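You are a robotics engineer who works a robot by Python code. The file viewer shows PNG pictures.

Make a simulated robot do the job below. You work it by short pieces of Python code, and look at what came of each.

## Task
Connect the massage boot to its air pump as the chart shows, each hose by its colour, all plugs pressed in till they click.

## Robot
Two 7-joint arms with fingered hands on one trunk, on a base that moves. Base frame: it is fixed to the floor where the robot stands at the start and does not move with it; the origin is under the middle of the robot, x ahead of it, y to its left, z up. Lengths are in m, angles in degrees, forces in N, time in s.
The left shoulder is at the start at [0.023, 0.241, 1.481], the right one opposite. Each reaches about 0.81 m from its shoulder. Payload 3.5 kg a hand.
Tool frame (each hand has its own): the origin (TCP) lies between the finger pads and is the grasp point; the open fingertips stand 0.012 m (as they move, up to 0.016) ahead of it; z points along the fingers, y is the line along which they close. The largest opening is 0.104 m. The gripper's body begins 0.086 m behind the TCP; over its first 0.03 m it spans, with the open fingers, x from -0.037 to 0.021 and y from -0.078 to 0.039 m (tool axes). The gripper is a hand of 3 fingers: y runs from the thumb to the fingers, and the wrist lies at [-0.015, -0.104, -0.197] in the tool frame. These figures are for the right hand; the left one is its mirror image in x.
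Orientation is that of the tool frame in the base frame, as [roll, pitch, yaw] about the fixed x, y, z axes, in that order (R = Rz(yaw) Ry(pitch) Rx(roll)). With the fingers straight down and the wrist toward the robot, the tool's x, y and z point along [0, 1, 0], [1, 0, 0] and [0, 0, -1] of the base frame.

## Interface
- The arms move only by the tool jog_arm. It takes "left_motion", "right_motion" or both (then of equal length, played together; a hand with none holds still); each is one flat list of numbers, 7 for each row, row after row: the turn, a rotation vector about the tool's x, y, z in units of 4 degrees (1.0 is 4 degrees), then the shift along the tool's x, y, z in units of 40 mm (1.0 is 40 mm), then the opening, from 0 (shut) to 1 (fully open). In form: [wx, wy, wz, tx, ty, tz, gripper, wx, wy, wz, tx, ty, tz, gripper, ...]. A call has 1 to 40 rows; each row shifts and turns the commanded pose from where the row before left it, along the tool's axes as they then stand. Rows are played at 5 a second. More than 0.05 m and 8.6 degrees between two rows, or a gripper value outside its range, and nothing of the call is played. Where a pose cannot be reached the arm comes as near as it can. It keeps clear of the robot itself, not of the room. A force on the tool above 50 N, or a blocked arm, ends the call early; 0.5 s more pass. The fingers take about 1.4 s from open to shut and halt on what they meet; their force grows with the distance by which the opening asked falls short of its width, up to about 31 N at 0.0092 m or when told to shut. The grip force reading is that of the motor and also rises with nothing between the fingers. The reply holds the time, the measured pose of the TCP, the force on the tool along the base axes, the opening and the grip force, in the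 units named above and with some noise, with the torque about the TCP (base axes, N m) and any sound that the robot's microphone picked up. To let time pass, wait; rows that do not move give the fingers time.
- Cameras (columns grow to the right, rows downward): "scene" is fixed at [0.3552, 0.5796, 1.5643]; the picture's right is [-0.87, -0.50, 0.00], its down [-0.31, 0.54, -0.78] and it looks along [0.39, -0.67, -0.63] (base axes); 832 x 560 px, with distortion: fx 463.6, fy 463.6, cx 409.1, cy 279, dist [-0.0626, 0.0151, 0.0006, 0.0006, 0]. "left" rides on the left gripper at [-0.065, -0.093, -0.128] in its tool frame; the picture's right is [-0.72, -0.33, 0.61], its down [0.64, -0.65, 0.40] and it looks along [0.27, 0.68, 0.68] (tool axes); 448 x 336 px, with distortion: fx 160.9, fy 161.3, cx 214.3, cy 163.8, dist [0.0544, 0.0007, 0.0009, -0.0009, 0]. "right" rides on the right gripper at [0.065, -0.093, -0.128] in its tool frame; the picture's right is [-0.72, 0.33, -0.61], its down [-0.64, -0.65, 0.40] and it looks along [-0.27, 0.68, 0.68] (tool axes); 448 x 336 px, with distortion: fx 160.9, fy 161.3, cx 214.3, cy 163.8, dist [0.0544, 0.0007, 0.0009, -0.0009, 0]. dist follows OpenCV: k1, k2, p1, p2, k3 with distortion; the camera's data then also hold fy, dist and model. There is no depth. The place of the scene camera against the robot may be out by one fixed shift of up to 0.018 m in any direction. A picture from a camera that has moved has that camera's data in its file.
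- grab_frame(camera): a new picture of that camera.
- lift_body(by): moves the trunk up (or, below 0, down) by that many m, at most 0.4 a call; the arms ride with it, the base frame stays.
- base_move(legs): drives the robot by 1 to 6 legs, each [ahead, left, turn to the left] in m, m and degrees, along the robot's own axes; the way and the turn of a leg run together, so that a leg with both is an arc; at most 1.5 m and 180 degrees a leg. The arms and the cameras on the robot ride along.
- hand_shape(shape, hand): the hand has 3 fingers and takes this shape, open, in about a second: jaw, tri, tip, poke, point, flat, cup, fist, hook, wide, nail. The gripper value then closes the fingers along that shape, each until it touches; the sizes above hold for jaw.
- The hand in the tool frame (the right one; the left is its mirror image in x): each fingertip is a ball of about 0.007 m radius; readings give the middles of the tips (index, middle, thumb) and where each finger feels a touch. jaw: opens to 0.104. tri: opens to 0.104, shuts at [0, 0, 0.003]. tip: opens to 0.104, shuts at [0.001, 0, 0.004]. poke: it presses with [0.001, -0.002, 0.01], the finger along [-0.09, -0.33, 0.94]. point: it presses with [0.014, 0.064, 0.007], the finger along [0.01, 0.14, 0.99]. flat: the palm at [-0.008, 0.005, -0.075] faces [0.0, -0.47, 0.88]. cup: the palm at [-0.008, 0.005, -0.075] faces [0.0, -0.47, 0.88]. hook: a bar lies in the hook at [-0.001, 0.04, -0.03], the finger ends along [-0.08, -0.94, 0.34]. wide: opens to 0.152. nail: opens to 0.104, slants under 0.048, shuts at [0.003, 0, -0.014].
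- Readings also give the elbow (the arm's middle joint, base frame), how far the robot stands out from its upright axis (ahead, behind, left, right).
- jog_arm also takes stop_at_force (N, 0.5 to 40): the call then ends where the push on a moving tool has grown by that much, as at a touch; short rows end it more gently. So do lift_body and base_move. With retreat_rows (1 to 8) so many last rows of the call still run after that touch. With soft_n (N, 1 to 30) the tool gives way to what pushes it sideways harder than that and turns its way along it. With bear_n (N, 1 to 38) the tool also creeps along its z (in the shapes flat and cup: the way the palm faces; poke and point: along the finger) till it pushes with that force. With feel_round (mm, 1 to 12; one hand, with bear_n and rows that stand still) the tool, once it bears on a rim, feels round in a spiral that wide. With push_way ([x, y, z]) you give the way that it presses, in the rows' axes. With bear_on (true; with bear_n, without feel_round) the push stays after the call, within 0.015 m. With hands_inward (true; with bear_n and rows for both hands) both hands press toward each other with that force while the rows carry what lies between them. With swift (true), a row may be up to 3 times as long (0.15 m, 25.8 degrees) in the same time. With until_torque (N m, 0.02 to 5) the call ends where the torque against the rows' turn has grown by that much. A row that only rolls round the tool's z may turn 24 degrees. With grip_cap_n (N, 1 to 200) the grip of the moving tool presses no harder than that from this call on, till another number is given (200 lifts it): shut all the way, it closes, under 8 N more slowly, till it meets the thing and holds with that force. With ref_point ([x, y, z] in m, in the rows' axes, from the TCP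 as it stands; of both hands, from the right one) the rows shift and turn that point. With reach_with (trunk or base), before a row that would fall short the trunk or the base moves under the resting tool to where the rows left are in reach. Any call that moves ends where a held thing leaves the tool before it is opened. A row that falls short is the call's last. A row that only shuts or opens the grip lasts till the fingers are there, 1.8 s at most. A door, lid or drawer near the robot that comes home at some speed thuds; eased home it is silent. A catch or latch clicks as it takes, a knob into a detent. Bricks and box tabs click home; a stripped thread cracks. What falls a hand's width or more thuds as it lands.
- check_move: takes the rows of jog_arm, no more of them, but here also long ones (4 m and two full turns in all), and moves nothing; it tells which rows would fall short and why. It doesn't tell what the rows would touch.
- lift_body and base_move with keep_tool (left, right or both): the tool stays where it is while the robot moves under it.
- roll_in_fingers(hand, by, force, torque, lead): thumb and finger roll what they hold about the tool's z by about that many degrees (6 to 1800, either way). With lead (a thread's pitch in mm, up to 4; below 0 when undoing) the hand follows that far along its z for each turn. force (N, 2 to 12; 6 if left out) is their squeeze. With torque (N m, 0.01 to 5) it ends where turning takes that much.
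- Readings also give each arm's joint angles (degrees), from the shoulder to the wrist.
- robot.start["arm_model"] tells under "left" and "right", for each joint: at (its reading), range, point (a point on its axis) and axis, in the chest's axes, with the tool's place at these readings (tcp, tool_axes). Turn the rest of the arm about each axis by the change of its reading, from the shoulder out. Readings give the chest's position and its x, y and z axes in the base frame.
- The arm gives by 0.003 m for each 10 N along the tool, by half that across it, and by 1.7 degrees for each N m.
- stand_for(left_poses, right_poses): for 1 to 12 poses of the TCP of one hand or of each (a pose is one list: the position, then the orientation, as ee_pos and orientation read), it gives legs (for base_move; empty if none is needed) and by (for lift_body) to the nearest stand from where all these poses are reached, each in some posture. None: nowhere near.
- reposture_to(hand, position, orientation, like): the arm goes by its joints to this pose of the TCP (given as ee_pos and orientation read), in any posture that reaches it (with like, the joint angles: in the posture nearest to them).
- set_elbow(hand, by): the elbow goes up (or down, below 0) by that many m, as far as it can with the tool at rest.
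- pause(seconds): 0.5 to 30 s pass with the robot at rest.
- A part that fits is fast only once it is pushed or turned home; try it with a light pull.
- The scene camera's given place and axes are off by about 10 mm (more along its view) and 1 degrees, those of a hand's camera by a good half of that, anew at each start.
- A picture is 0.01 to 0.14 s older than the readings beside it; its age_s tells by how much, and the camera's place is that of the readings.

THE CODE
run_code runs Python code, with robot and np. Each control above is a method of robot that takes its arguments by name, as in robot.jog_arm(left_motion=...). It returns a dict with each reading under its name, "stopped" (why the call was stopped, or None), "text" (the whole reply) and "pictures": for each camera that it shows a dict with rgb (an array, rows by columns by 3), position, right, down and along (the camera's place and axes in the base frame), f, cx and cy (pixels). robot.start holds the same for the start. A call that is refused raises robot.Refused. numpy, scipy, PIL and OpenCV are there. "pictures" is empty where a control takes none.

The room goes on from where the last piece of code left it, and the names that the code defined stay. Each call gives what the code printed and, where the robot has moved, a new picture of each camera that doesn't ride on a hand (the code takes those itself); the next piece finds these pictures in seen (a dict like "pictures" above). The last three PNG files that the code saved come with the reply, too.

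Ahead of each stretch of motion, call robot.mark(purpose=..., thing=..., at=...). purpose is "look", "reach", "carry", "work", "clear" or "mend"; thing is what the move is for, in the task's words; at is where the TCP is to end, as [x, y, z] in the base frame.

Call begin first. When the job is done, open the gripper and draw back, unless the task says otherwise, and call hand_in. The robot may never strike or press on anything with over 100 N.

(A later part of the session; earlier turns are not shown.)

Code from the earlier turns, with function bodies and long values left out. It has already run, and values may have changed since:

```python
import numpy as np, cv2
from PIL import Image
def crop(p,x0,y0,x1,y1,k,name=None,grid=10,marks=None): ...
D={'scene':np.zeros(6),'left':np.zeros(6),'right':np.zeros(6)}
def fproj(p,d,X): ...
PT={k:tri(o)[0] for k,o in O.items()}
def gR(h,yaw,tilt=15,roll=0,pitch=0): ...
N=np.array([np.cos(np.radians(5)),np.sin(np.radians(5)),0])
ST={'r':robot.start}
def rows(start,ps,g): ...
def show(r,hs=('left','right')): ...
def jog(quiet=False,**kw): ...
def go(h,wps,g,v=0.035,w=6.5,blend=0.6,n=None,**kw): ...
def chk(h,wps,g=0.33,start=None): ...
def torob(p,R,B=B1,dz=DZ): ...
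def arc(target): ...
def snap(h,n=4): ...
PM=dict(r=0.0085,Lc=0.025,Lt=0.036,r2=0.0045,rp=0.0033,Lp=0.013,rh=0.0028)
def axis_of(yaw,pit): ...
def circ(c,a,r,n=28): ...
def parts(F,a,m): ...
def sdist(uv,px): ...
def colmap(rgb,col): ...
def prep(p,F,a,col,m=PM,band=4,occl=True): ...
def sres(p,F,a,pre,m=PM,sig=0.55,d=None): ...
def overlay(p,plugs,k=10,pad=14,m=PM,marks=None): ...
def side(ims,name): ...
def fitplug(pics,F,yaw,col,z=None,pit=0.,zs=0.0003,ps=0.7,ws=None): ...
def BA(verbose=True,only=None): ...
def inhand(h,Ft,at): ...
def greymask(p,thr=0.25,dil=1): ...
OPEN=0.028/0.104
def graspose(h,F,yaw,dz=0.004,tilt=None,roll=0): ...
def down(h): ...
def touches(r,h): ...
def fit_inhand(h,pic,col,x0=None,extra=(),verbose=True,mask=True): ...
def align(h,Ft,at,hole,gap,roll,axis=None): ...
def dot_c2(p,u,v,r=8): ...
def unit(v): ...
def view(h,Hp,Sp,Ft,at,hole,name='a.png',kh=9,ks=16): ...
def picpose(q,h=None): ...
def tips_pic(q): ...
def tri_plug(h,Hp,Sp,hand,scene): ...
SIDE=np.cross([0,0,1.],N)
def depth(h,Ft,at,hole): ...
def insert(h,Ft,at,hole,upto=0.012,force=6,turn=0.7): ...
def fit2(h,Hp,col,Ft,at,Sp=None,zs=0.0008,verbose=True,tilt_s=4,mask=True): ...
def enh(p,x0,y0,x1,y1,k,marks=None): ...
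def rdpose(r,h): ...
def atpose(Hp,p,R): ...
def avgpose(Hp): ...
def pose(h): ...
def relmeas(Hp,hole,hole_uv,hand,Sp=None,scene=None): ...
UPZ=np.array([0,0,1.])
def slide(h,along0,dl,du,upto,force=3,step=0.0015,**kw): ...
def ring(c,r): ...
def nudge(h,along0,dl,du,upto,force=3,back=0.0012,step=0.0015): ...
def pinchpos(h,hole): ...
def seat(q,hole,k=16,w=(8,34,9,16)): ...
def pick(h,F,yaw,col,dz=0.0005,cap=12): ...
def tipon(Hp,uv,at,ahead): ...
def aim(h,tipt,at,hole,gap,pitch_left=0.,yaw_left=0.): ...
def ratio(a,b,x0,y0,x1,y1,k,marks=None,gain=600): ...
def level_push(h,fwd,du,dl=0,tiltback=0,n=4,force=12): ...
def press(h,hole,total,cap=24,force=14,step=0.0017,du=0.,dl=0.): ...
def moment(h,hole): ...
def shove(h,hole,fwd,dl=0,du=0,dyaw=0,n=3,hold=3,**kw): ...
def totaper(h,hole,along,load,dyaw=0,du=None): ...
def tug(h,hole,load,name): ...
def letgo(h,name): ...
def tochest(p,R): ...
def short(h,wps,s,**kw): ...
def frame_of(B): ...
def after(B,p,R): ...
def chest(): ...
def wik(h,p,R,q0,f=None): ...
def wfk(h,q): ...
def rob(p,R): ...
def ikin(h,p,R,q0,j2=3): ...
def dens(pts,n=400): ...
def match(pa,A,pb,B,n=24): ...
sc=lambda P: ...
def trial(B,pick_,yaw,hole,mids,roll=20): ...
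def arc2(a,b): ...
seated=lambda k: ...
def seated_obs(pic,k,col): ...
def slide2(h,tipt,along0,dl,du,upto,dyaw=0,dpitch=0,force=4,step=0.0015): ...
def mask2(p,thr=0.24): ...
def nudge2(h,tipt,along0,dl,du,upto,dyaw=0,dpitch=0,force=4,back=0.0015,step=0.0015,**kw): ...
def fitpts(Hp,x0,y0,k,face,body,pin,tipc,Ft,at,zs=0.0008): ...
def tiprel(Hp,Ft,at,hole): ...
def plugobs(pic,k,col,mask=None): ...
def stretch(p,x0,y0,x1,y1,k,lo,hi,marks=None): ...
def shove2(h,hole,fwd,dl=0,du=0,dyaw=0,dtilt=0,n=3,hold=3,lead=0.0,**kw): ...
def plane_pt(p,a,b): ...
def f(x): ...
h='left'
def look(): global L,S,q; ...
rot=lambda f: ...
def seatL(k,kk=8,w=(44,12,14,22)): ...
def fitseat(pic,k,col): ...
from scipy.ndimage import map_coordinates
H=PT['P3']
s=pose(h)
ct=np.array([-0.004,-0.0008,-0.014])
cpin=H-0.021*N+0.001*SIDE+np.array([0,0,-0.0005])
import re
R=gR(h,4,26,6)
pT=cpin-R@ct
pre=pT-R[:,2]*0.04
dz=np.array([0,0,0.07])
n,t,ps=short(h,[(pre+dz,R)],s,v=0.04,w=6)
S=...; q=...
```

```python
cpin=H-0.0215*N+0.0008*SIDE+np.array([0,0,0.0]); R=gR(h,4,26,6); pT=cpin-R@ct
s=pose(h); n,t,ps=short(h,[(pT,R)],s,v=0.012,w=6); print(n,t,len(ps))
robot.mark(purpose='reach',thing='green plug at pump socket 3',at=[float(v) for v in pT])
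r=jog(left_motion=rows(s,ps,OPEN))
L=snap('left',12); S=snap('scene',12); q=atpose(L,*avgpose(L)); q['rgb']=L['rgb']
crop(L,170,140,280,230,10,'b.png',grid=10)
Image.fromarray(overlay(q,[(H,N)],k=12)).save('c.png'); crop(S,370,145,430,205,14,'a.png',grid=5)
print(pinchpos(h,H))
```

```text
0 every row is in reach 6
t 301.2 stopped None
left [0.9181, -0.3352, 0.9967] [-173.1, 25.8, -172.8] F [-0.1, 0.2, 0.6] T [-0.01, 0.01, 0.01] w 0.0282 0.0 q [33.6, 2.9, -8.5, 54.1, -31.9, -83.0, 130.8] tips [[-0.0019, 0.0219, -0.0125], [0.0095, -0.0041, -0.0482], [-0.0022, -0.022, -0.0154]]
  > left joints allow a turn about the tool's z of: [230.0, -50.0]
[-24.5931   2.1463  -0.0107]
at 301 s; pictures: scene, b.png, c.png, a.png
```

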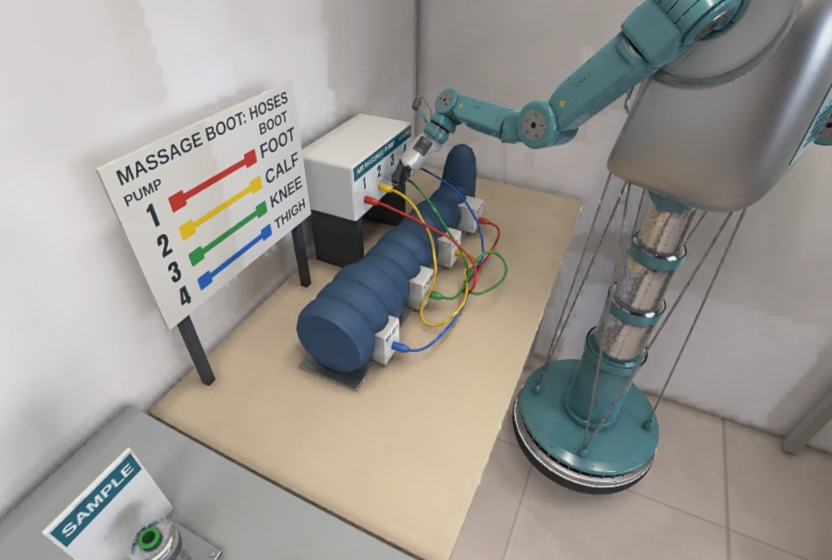

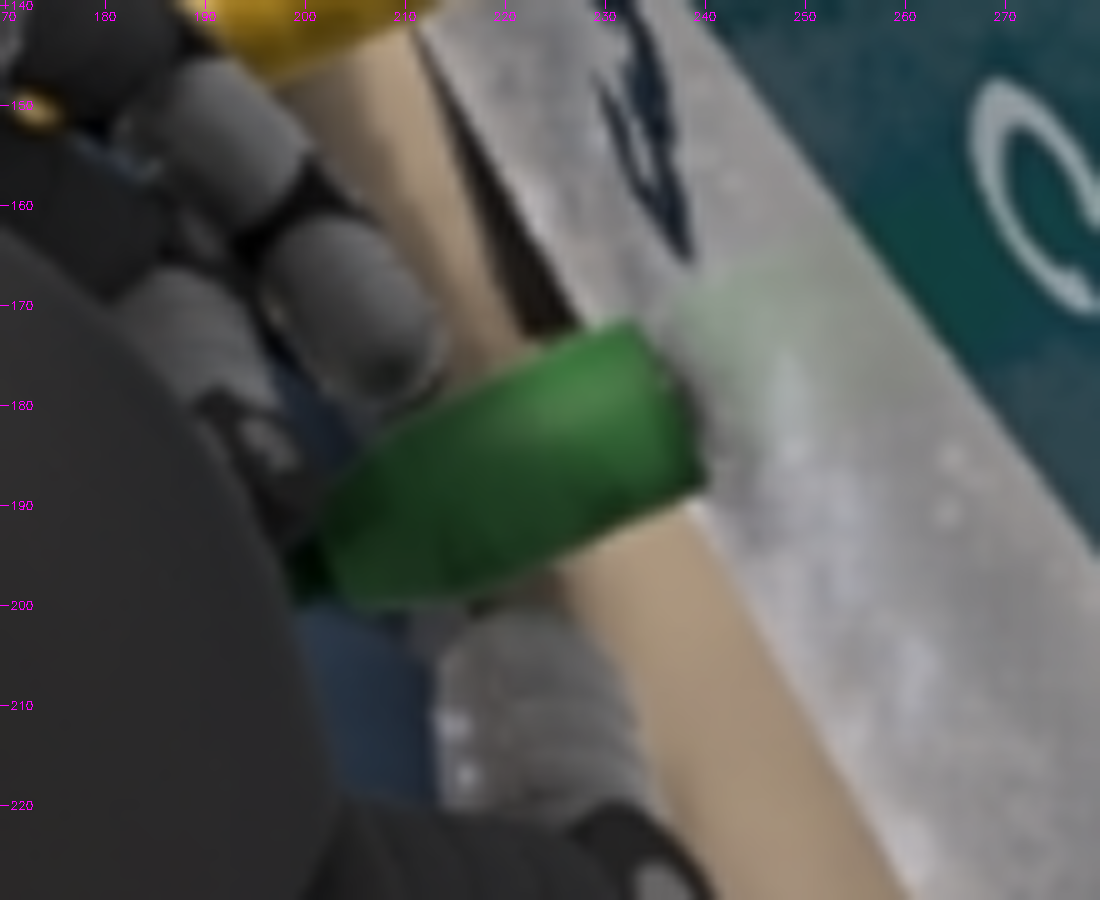

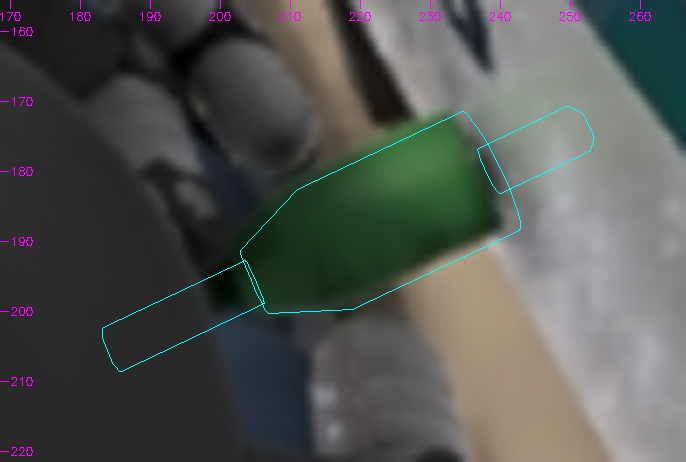

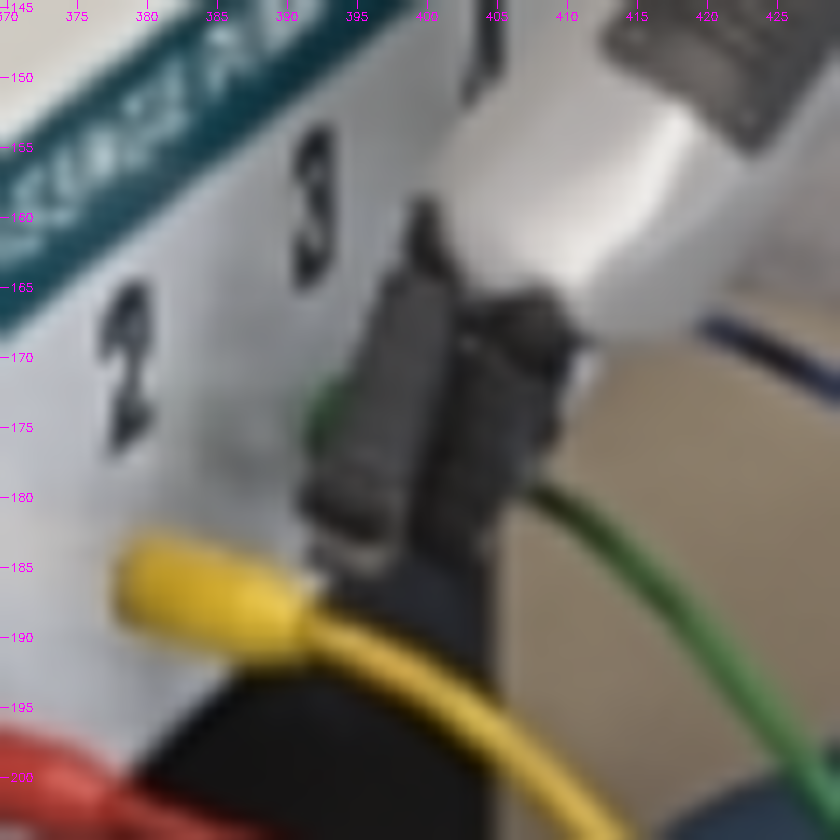

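```python
s=pose(h); p,R=s
robot.mark(purpose='work',thing='press the green plug home in pump socket 3',at=[float(v) for v in p+0.004*N])
p1=p+0.001*UPZ+0.001*N-0.0004*SIDE
r=jog(left_motion=rows(s,[(p1,R)]*2,[0.15,0.0]),grip_cap_n=26); print(pinchpos(h,H),r.get('heard'))
L0=snap('left',12); q0=atpose(L0,*avgpose(L0)); q0['rgb']=L0['rgb']
r=shove2(h,H,0.015,0.0,0.0,1.0,n=7,hold=2,lead=0.002,grip_cap_n=30,stop_at_force=22); print(r.get('heard'))
L=snap('left',12); S=snap('scene',12); q=atpose(L,*avgpose(L)); q['rgb']=L['rgb']
Image.fromarray(np.hstack([crop(x,195,155,260,210,10,grid=10) for x in (L0,L)])).save('b.png')
Image.fromarray(overlay(q,[(H,N)],k=12)).save('c.png')
```

```text
t 302.9 stopped None
left [0.9205, -0.3356, 0.9959] [-173.2, 25.8, -172.8] F [-1.7, 1.0, 0.2] T [-0.04, 0.01, 0.01] w 0.0116 25.7 q [34.0, 2.9, -8.5, 53.4, -31.9, -82.8, 130.8] tips [[-0.003, 0.0121, -0.0132], [0.0086, -0.0037, -0.0528], [-0.0032, -0.0143, -0.0152]]
  > left_touch: [[-0.0026, 0.0082, -0.0118], -, [-0.0043, -0.009, -0.0131]]
  > left joints allow a turn about the tool's z of: [230.0, -50.0]
[-21.3462  -0.0833   0.428 ] None
t 305.1 stopped stopped in row 9 (left hand): the force on the tool changed by as much as was asked; the commanded pose now lies on the row's line, as far along as the tool got
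left [0.9249, -0.336, 0.9948] [-173.6, 26.1, -171.9] F [-8.1, 1.0, 3.5] T [0.01, -0.13, -0.01] w 0.011 29.7 q [36.2, 2.5, -8.4, 49.1, -32.7, -81.6, 132.8] tips [[-0.003, 0.0121, -0.0132], [0.0087, -0.003, -0.059], [-0.0001, -0.0128, -0.0155]]
  > left_mean force: [-23.36, -1.48, 3.85]
  > left_touch: [[-0.0029, 0.0092, -0.0126], -, [-0.0006, -0.0094, -0.0145]]
  > right_mean force: [-0.33, -0.52, 0.67]
  > left joints allow a turn about the tool's z of: [220.0, -30.0]
  > stopped in row 9 (left hand): the force on the tool changed by as much as was asked; the commanded pose now lies on the row's line, as far along as the tool got
pinch [-19.1644   1.1619  -1.5993]
push 23.4 side 0.6 up 3.9 | moment about pin: pitch 0.294 yaw -0.016
None
at 305 s; pictures: scene, b.png, c.png
```

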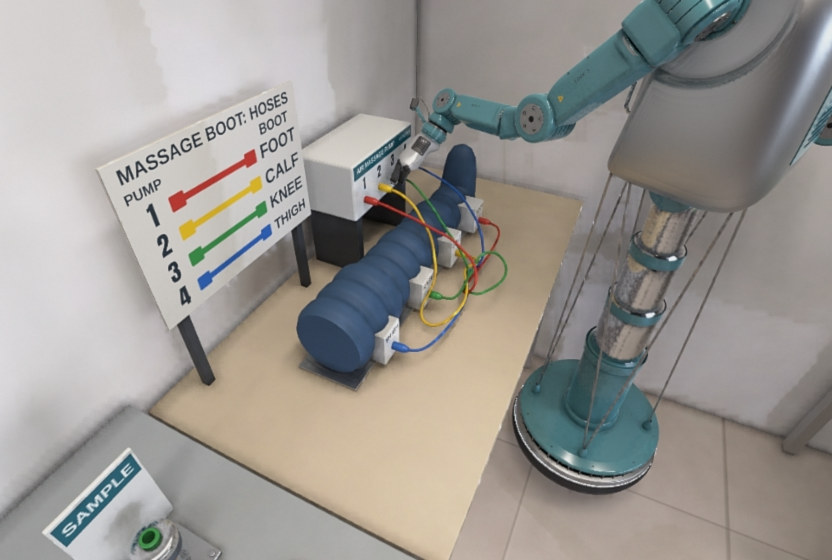

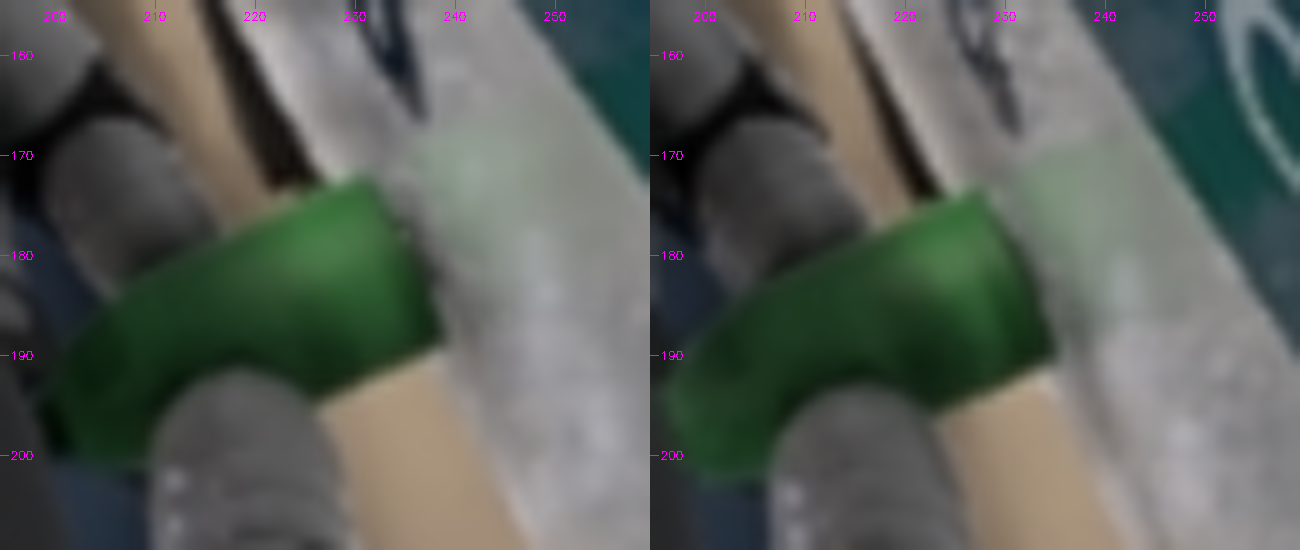

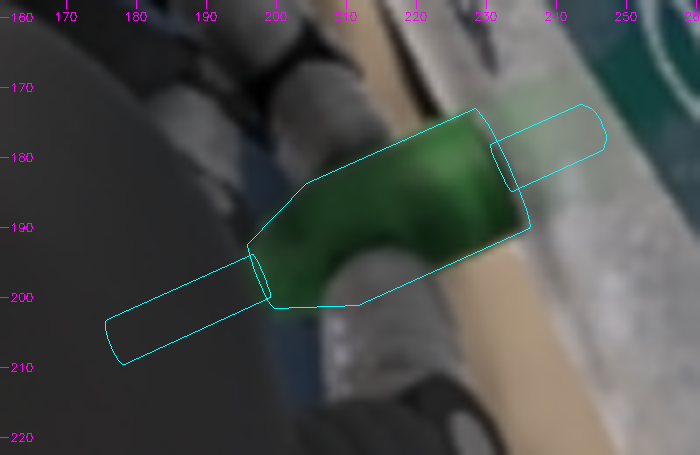

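```python
def rimoff(pic,k,col,W=6):
    cam=np.array(pic['position']); v=PT[k]-cam; v-=N*(v@N); v=unit(v); w=np.cross(N,v); out=[]; d=D[pic['cam']]
    for ang in (-25,0,25):
        cand=[PT[k]+sg*PM['r']*(np.cos(np.radians(ang))*v+np.sin(np.radians(ang))*w) for sg in (1,-1)]
        dn=fproj(pic,d,PT[k]+0.001*N)-fproj(pic,d,PT[k]); rim=max(cand,key=lambda c:fproj(pic,d,c)@dn)
        ts=np.linspace(-W-2,W-2,161); uv=fproj(pic,d,rim+ts[:,None]*1e-3*N)
        g=pic['rgb'].astype(float)[...,2 if col!='b' else 0]; pr=map_coordinates(g,[uv[:,1],uv[:,0]],order=3)
        lo,hi=pr[:30].mean(),pr[-25:].mean(); out.append(ts[np.argmax(pr>(lo+hi)/2)])
    return np.round(out,2),round(float(np.mean(out)),2)
L=snap('left',20); q=atpose(L,*avgpose(L)); q['rgb']=L['rgb']; S=snap('scene',20)
for nm,pic in (('before',q0),('after',q)):
    for k,col in (('P1','r'),('P2','y'),('P3','g'),('P4','b')): print(nm,k,np.round(fproj(pic,D['left'],PT[k])),rimoff(pic,k,col))
crop(L,160,80,330,336,4,'b.png',grid=20)
def pc(pic,k):
    c=fproj(pic,D['left'],PT[k]).astype(int); return crop(pic,c[0]-16,c[1]-14,c[0]+14,c[1]+14,14,grid=5,marks=[fproj(pic,D['left'],PT[k])])
Image.fromarray(np.vstack([np.hstack([pc(x,k) for k in ('P1','P2','P3')]) for x in (q0,q)])).save('c.png')
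Image.fromarray(np.hstack([seat(S,PT[k],k=16,w=(8,16,7,11)) for k in ('P1','P2','P3')])).save('a.png')
```

```text
before P1 [192. 105.] (array([0.55, 0.7 , 0.78]), 0.67)
before P2 [209. 134.] (array([0.85, 0.78, 0.55]), 0.72)
before P3 [235. 180.] (array([0.25, 0.47, 0.62]), 0.45)
before P4 [284. 264.] (array([1.07, 1.  , 1.07]), 1.05)
after P1 [191. 105.] (array([-0.2, -0.2, -0.2]), -0.2)
after P2 [207. 135.] (array([ 0.03, -0.28, -0.35]), -0.2)
after P3 [232. 181.] (array([-0.35,  0.03, -0.58]), -0.3)
after P4 [279. 268.] (array([ 0.25,  0.1 , -0.12]), 0.07)
at 305 s; pictures: b.png, c.png, a.png
```

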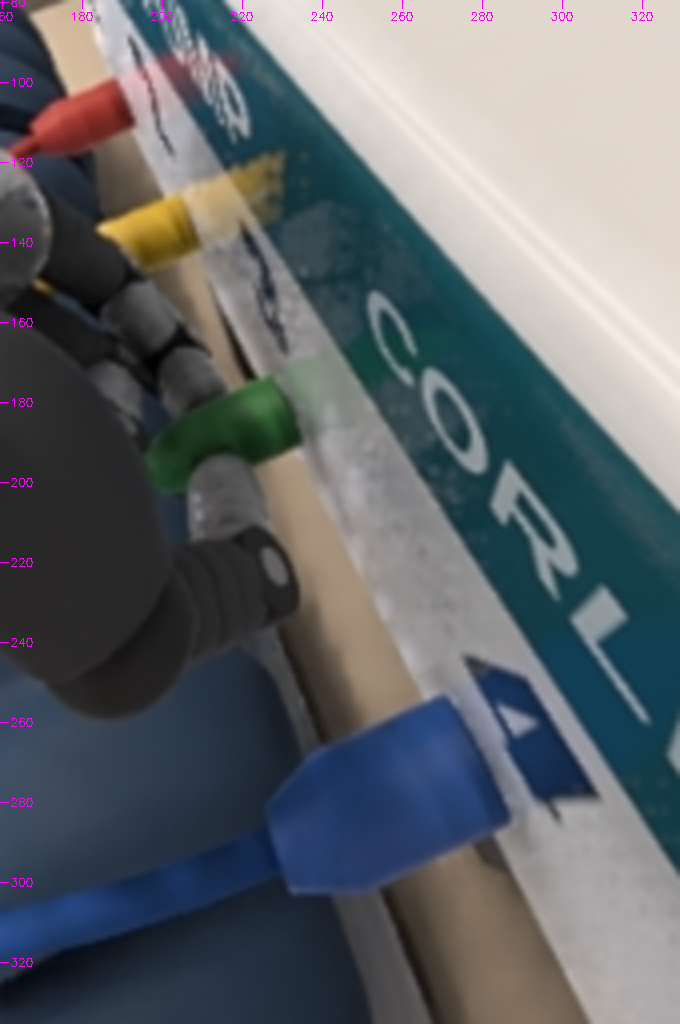

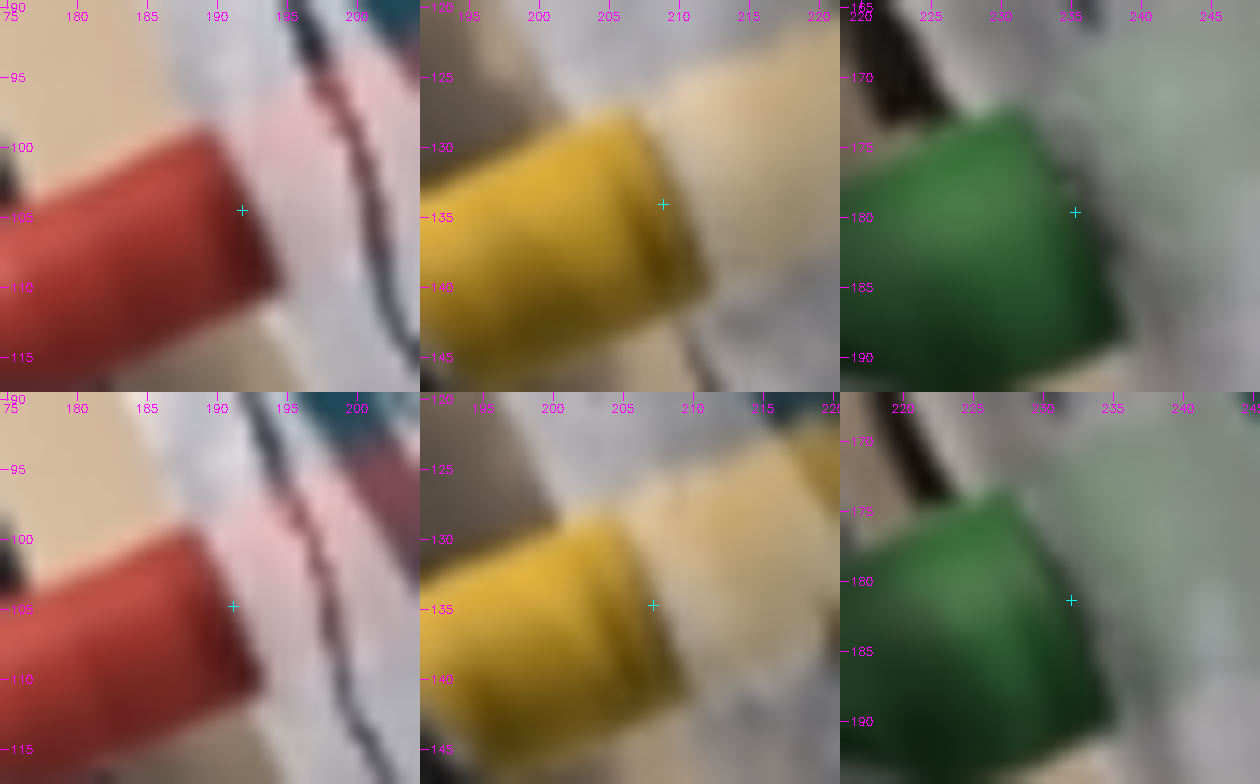

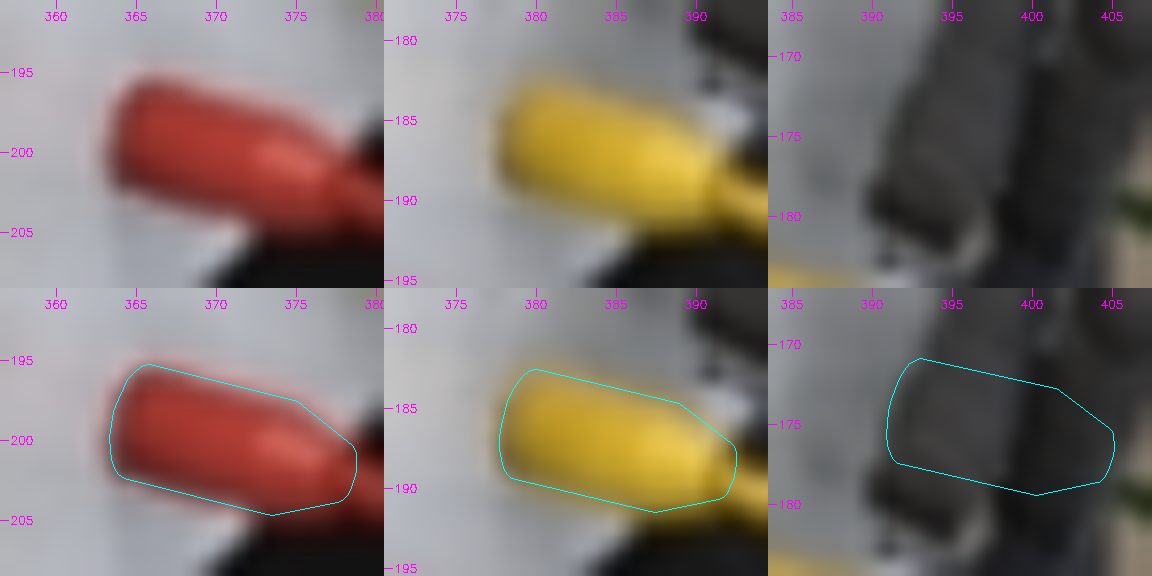

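```python
r=shove2(h,H,0.012,-0.0003,0.0035,0.0,n=6,hold=2,lead=0.002,grip_cap_n=30,stop_at_force=21); print(r.get('heard'))
q1=q
L=snap('left',20); q=atpose(L,*avgpose(L)); q['rgb']=L['rgb']
for k,col in (('P1','r'),('P2','y'),('P3','g'),('P4','b')): print(k,rimoff(q,k,col))
Image.fromarray(np.vstack([np.hstack([pc(x,k) for k in ('P1','P2','P3')]) for x in (q1,q)])).save('c.png')
crop(L,180,140,270,220,10,'b.png',grid=10)
```

```text
t 306.9 stopped None
left [0.9284, -0.3348, 0.9958] [-173.7, 25.6, -171.6] F [-28.7, -0.9, 1.7] T [0.0, -0.33, 0.16] w 0.0112 30.7 q [38.4, 2.3, -8.2, 45.4, -32.5, -80.7, 133.2] tips [[-0.0027, 0.0125, -0.014], [0.0087, -0.003, -0.059], [0.002, -0.0137, -0.017]]
  > left_mean force: [-27.72, -1.06, 1.54]
  > left_touch: [[-0.0021, 0.0094, -0.0123], -, [0.0009, -0.0076, -0.0153]]
  > right_mean force: [-0.11, -0.08, -0.16]
  > left joints allow a turn about the tool's z of: [210.0, -20.0]
pinch [-17.2764   1.184   -0.1838]
push 27.7 side 1.4 up 1.5 | moment about pin: pitch 0.090 yaw 0.152
None
P1 (array([-0.35,  0.03, -0.12]), -0.15)
P2 (array([-0.35, -0.12, -0.43]), -0.3)
P3 (array([-0.35, -0.05, -0.73]), -0.38)
P4 (array([-0.05, -6.05, -4.55]), -3.55)
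at 307 s; pictures: scene, c.png, b.png
```

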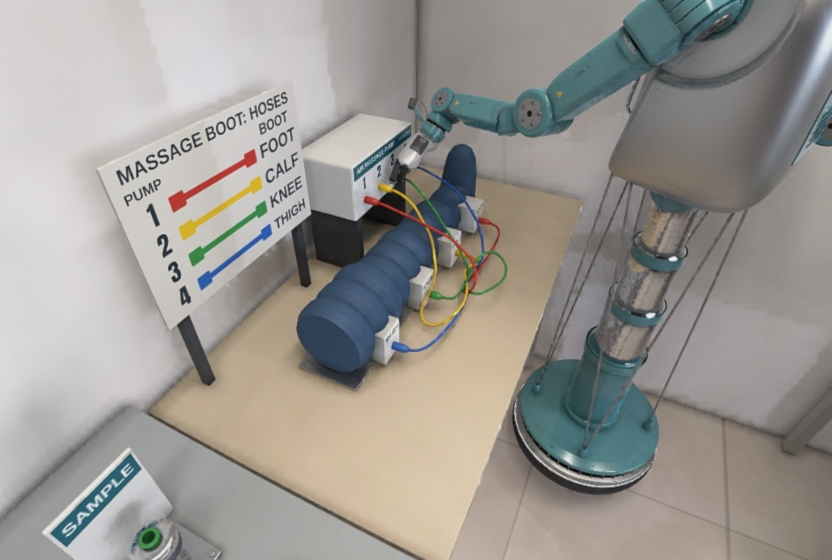

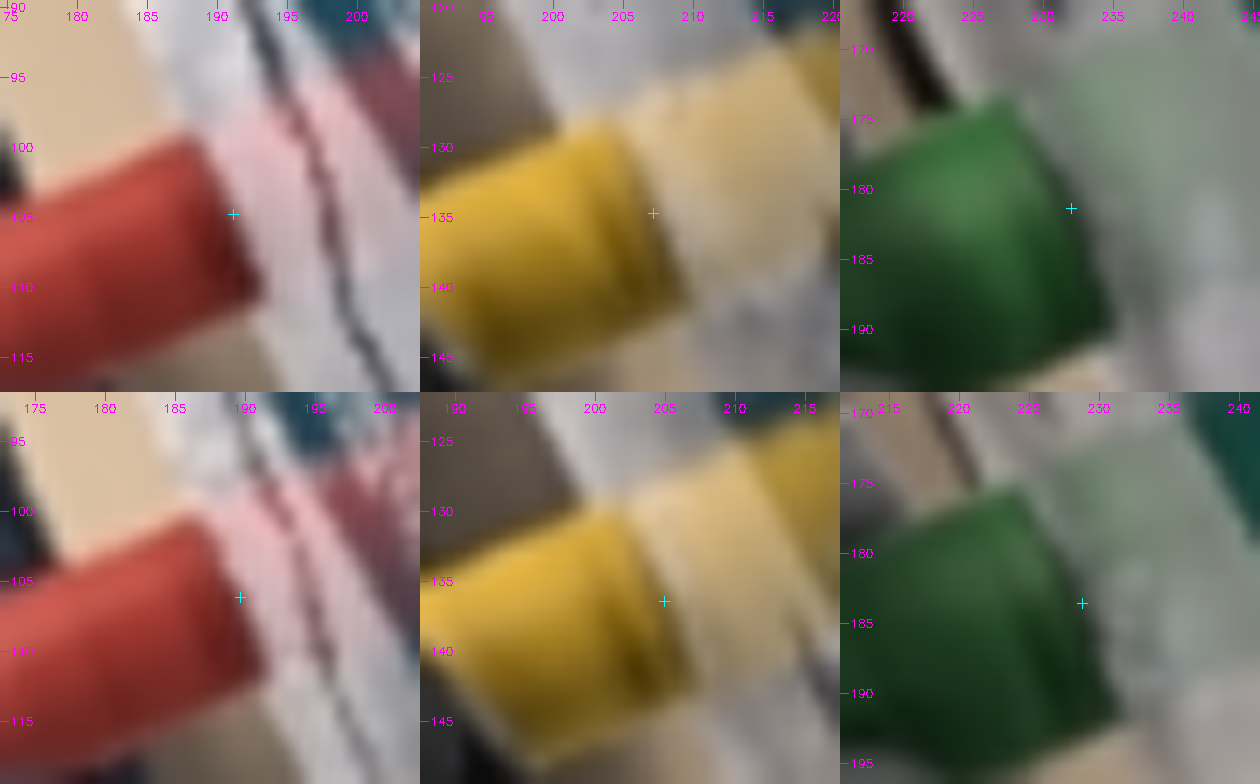

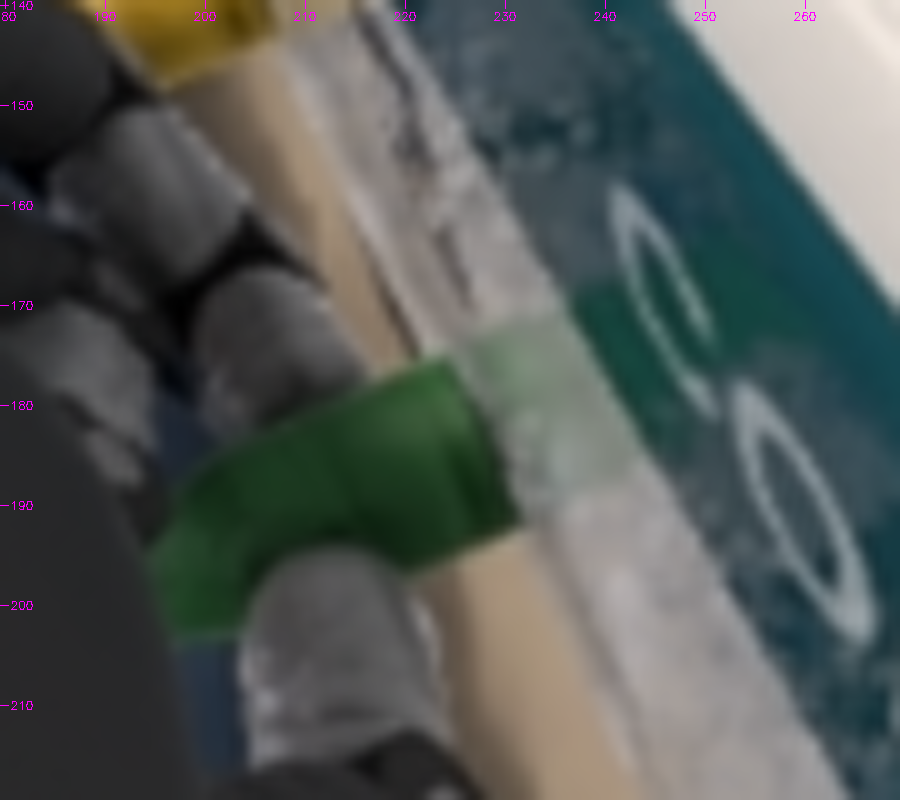

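```python
s=pose(h); p,R=s
robot.mark(purpose='clear',thing='green plug at pump socket 3',at=[0.76,-0.35,1.12])
ps=[(p-N*d,R) for d in (0.005,0.010,0.0125,0.0125,0.0125)]
r=jog(left_motion=rows(s,ps,[0,0,0,0.15,OPEN])); print(pinchpos(h,H),r.get('heard'))
L=snap('left',16); q2=atpose(L,*avgpose(L)); q2['rgb']=L['rgb']
for k,col in (('P1','r'),('P2','y'),('P3','g')): print(k,rimoff(q2,k,col))
s=pose(h); p,R=s
wps=[(p-R[:,2]*0.05-0.004*N,R),(np.array([0.76,-0.35,1.12]),gR(h,0,20,10))]
n,t,ps=short(h,wps,s,v=0.03,w=6); print(n,t,len(ps))
if n==0 and 'left_touch' not in r:
    r=jog(left_motion=rows(s,ps,OPEN))
    S=snap('scene',24); L=snap('left',16); q=atpose(L,*avgpose(L)); q['rgb']=L['rgb']
    for k,col in (('P1','r'),('P2','y'),('P3','g'),('P4','b')): print(k,'scene',rimoff(S,k,col,10),'hand',rimoff(q,k,col))
    ims=[seat(S,PT[k],k=12,w=(6,22,7,11)) for k in ('P1','P2','P3','P4')]; ims2=[seat(S,PT[k],k=12,w=(6,22,7,11)) for k in ('THIGH','KNEE','CALF','FOOT')]
    Image.fromarray(np.vstack([np.hstack(ims),np.hstack(ims2)])).save('a.png')
    crop(L,0,0,448,336,3,'b.png',grid=20)
```

```text
t 309.0 stopped None
left [0.9292, -0.3372, 0.9975] [-173.6, 26.0, -172.1] F [0.0, -0.1, 1.7] T [0.0, 0.0, -0.01] w 0.0294 0.0 q [36.6, 2.4, -8.2, 49.2, -32.7, -81.8, 132.2] tips [[-0.0021, 0.0213, -0.0145], [0.0095, -0.004, -0.0484], [-0.001, -0.0219, -0.0165]]
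  > left_mean force: [0.04, 0.24, 0.46]
  > left_touch: [-, [0.0101, 0.0013, -0.0241], -]
  > right_mean force: [-0.45, -0.07, 0.24]
  > left joints allow a turn about the tool's z of: [220.0, -30.0]
[-15.4916  -0.1864   2.7001] None
P1 (array([0.47, 0.78, 0.62]), 0.62)
P2 (array([0.4, 0.7, 0.4]), 0.5)
P3 (array([ 0.25, -0.05,  0.4 ]), 0.2)
0 every row is in reach 10
at 309 s; pictures: scene
```

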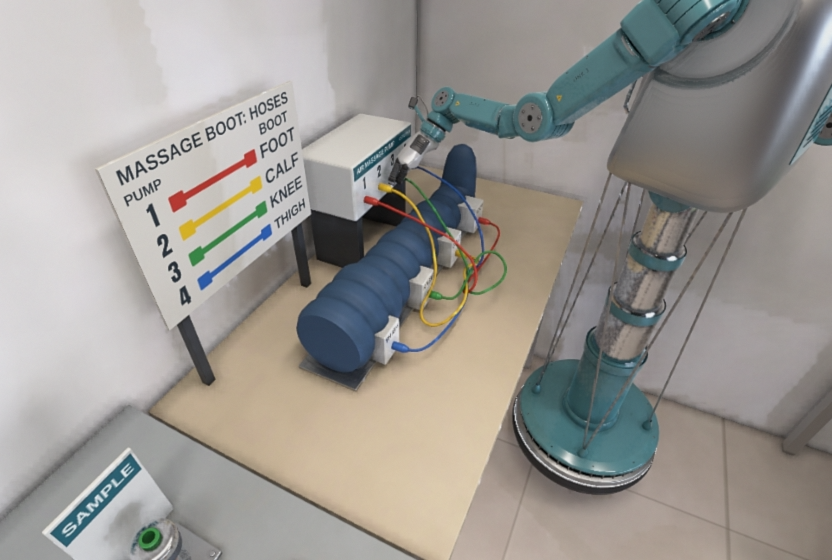

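```python
wps=[(p-R[:,2]*0.035+0.015*UPZ,R),(np.array([0.76,-0.35,1.12]),gR(h,0,20,10))]
n,t,ps=short(h,wps,s,v=0.028,w=6); print(n,t,len(ps),[np.round(x[0],3) for x in ps[:3]])
if n==0:
    r=jog(left_motion=rows(s,ps,OPEN)); print(r.get('heard'))
    S=snap('scene',24); L=snap('left',16); q=atpose(L,*avgpose(L)); q['rgb']=L['rgb']
    for k,col in (('P1','r'),('P2','y'),('P3','g'),('P4','b')): print(k,'scene',rimoff(S,k,col,10),'hand',rimoff(q,k,col))
    ims=[seat(S,PT[k],k=12,w=(6,22,7,11)) for k in ('P1','P2','P3','P4')]; ims2=[seat(S,PT[k],k=12,w=(6,22,7,11)) for k in ('THIGH','KNEE','CALF','FOOT')]
    Image.fromarray(np.vstack([np.hstack(ims),np.hstack(ims2)])).save('a.png')
    crop(L,0,0,448,336,3,'b.png',grid=20)
```

```text
0 every row is in reach 10 [array([ 0.927, -0.336,  1.004]), array([ 0.92 , -0.336,  1.023]), array([ 0.906, -0.336,  1.044])]
t 311.3 stopped None
left [0.7615, -0.3494, 1.1193] [-169.2, 19.6, -176.3] F [0.7, -0.2, 1.3] T [-0.01, 0.0, -0.02] w 0.0282 0.1 q [11.2, -6.3, -4.8, 116.0, -42.1, -115.2, 99.0] tips [[-0.0021, 0.0213, -0.0145], [0.0096, -0.0043, -0.0467], [-0.0023, -0.0217, -0.0149]]
  > left hand out of reach, approached as far as the arm can: row 10 (row 10: the arm would meet the robot's body; short by 0.003 m and 0.0 degrees)
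  > left joints allow a turn about the tool's z of: [150.0, 0.0]
None
P1 scene (array([0.38, 0.12, 0.38]), 0.29) hand (array([-0.88, -1.25, -1.4 ]), -1.18)
P2 scene (array([0.5 , 0.62, 0.38]), 0.5) hand (array([-0.8 , -1.17, -1.33]), -1.1)
P3 scene (array([ 0.62,  0.12, -0.5 ]), 0.08) hand (array([-0.95, -1.33, -1.7 ]), -1.33)
P4 scene (array([0.62, 0.75, 0.  ]), 0.46) hand (array([-0.12, -0.2 , -0.8 ]), -0.38)
at 311 s; pictures: scene, a.png, b.png
```

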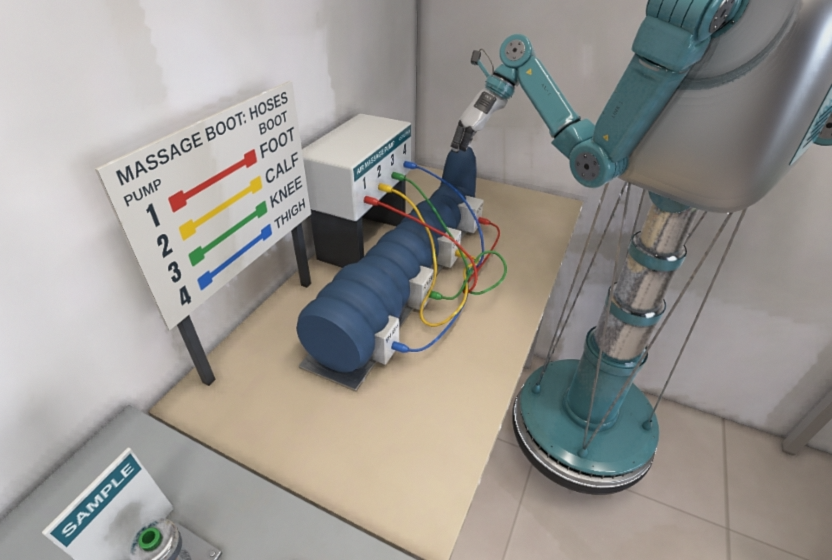

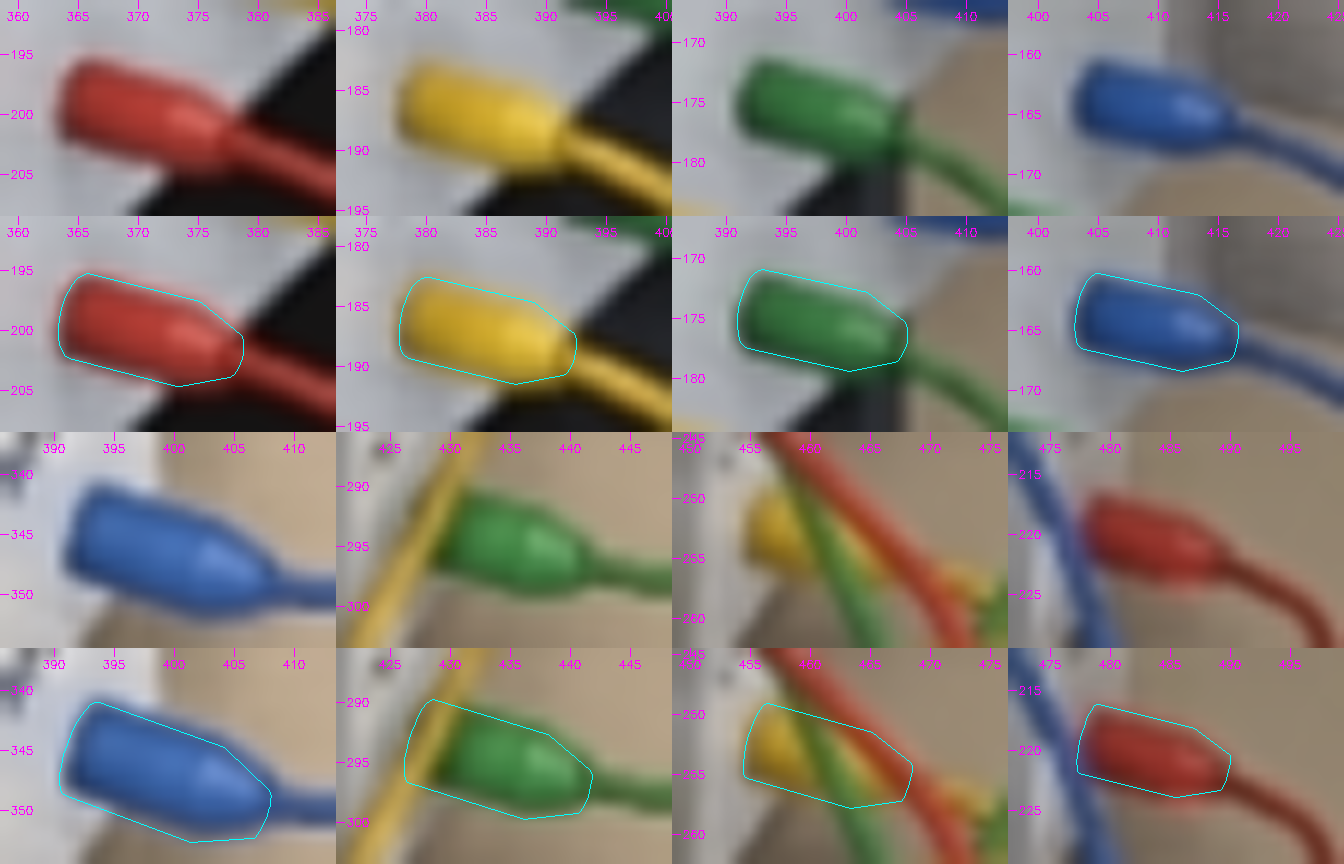

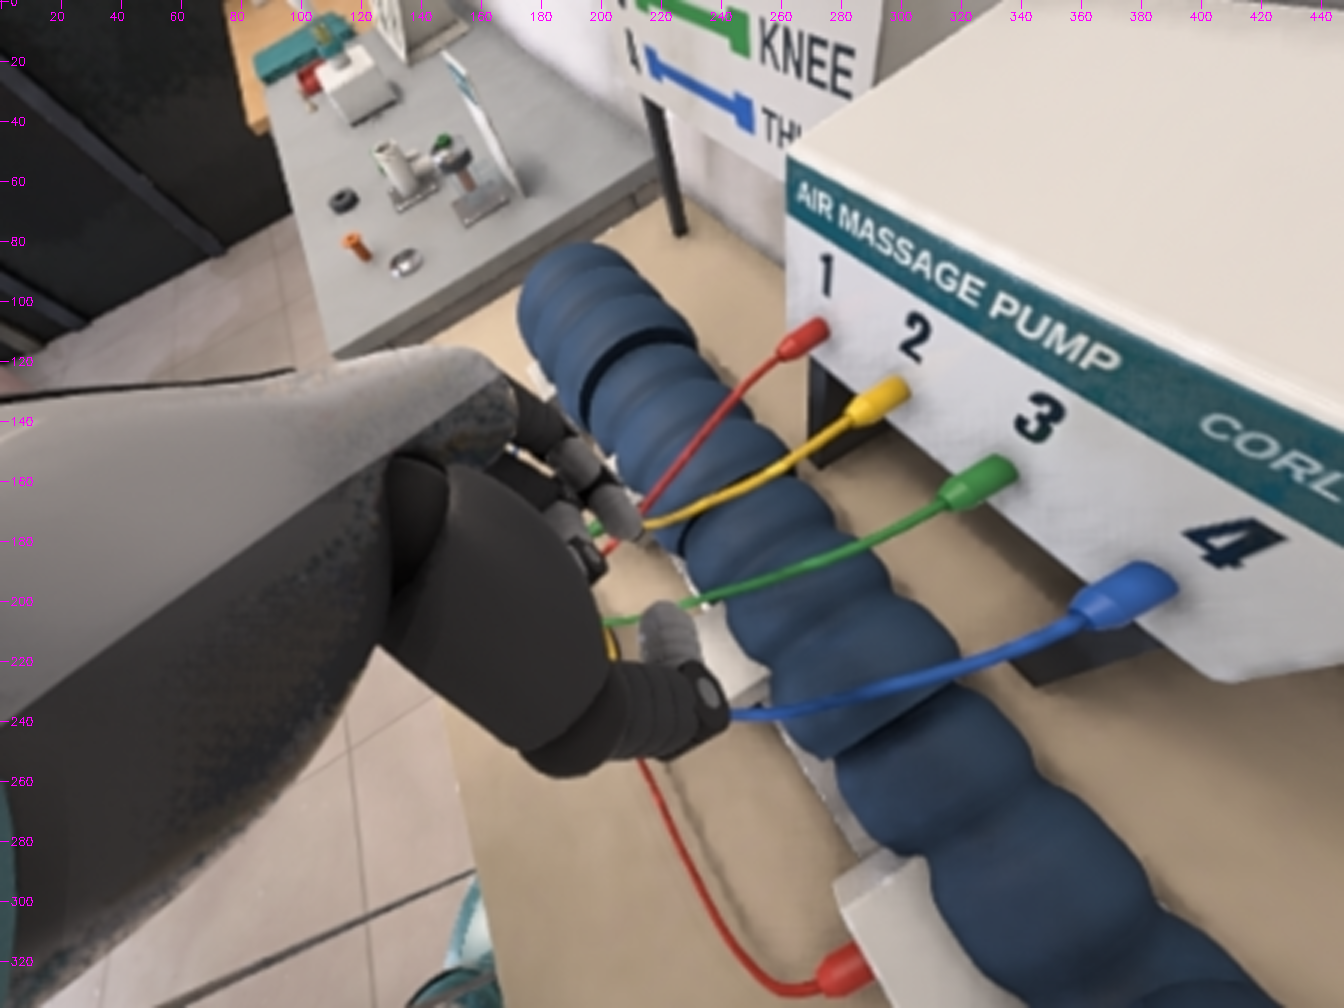

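```python
S0=S
r=robot.pause(seconds=4); ST['r']=r; print(r.get('heard'),r['left_contact_force'],r['left_grip_width'],r['right_grip_width'],[k for k in r if 'touch' in k])
S=snap('scene',24)
for k,col in (('P1','r'),('P2','y'),('P3','g'),('P4','b'),('THIGH','b'),('CALF','y')): print(k,rimoff(S0,k,col,10)[1],rimoff(S,k,col,10)[1])
crop(S,90,70,560,410,3,'a.png',grid=0)
```

```text
None [-0.9, 0.7, 0.0] 0.0282 0.029 []
P1 0.29 0.29
P2 0.5 0.5
P3 0.08 0.08
P4 0.46 0.46
THIGH -0.33 -0.38
CALF 0.38 0.38
at 315 s; pictures: scene, a.png
```

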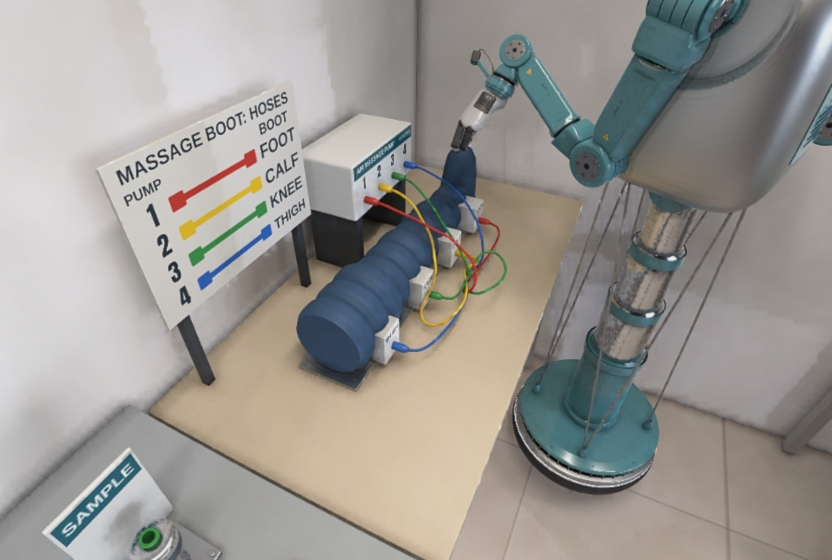

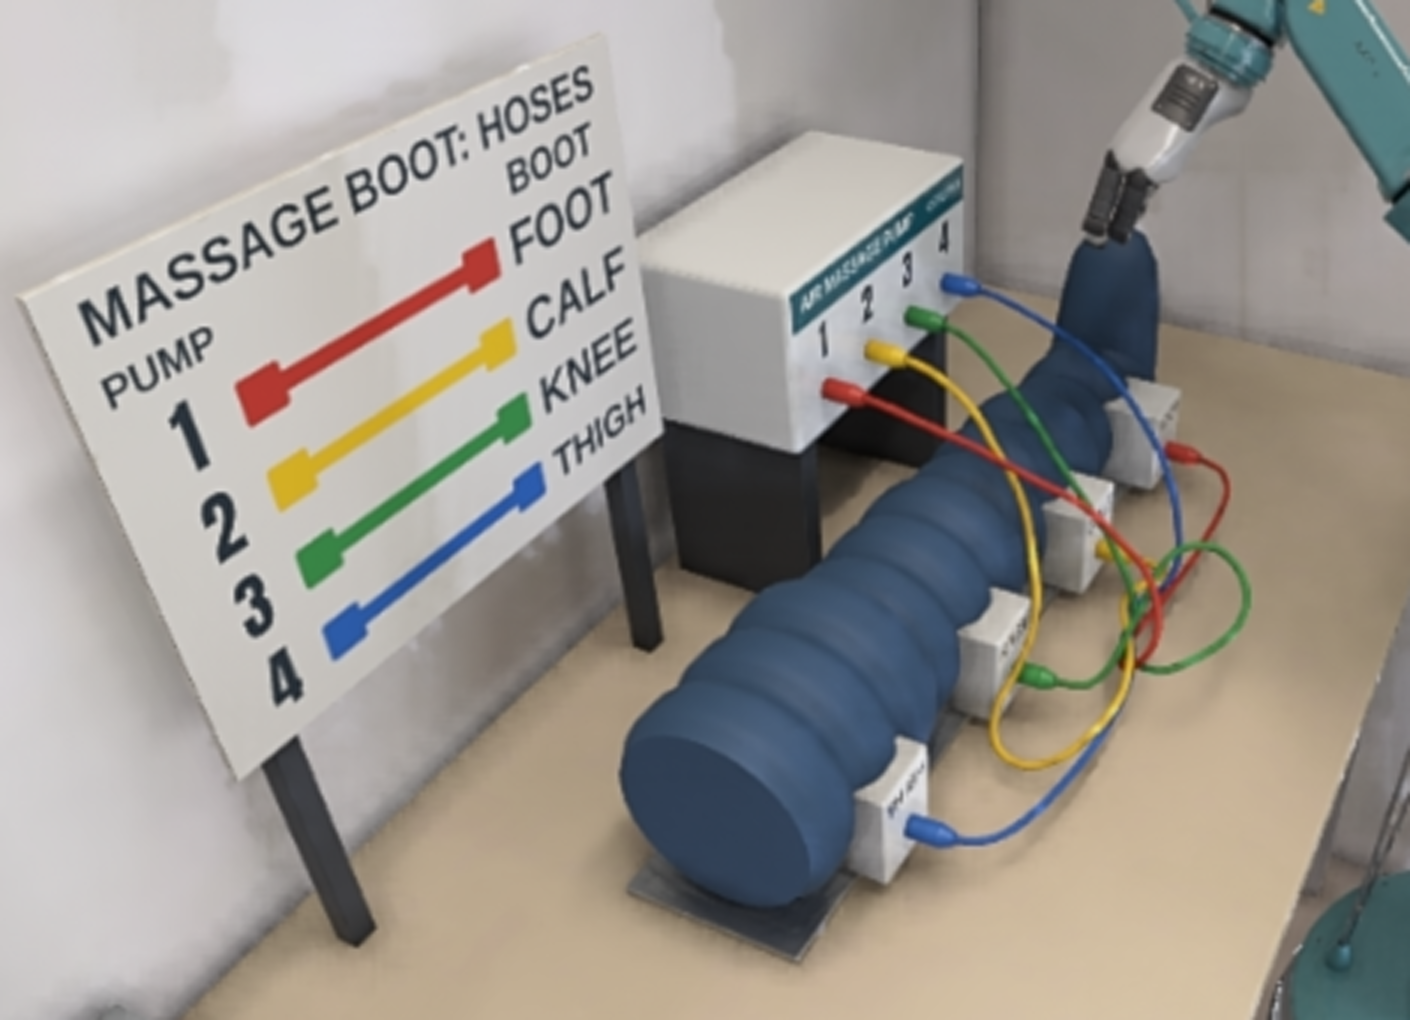

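Request:
hand_in()

```text
Handed in.
```

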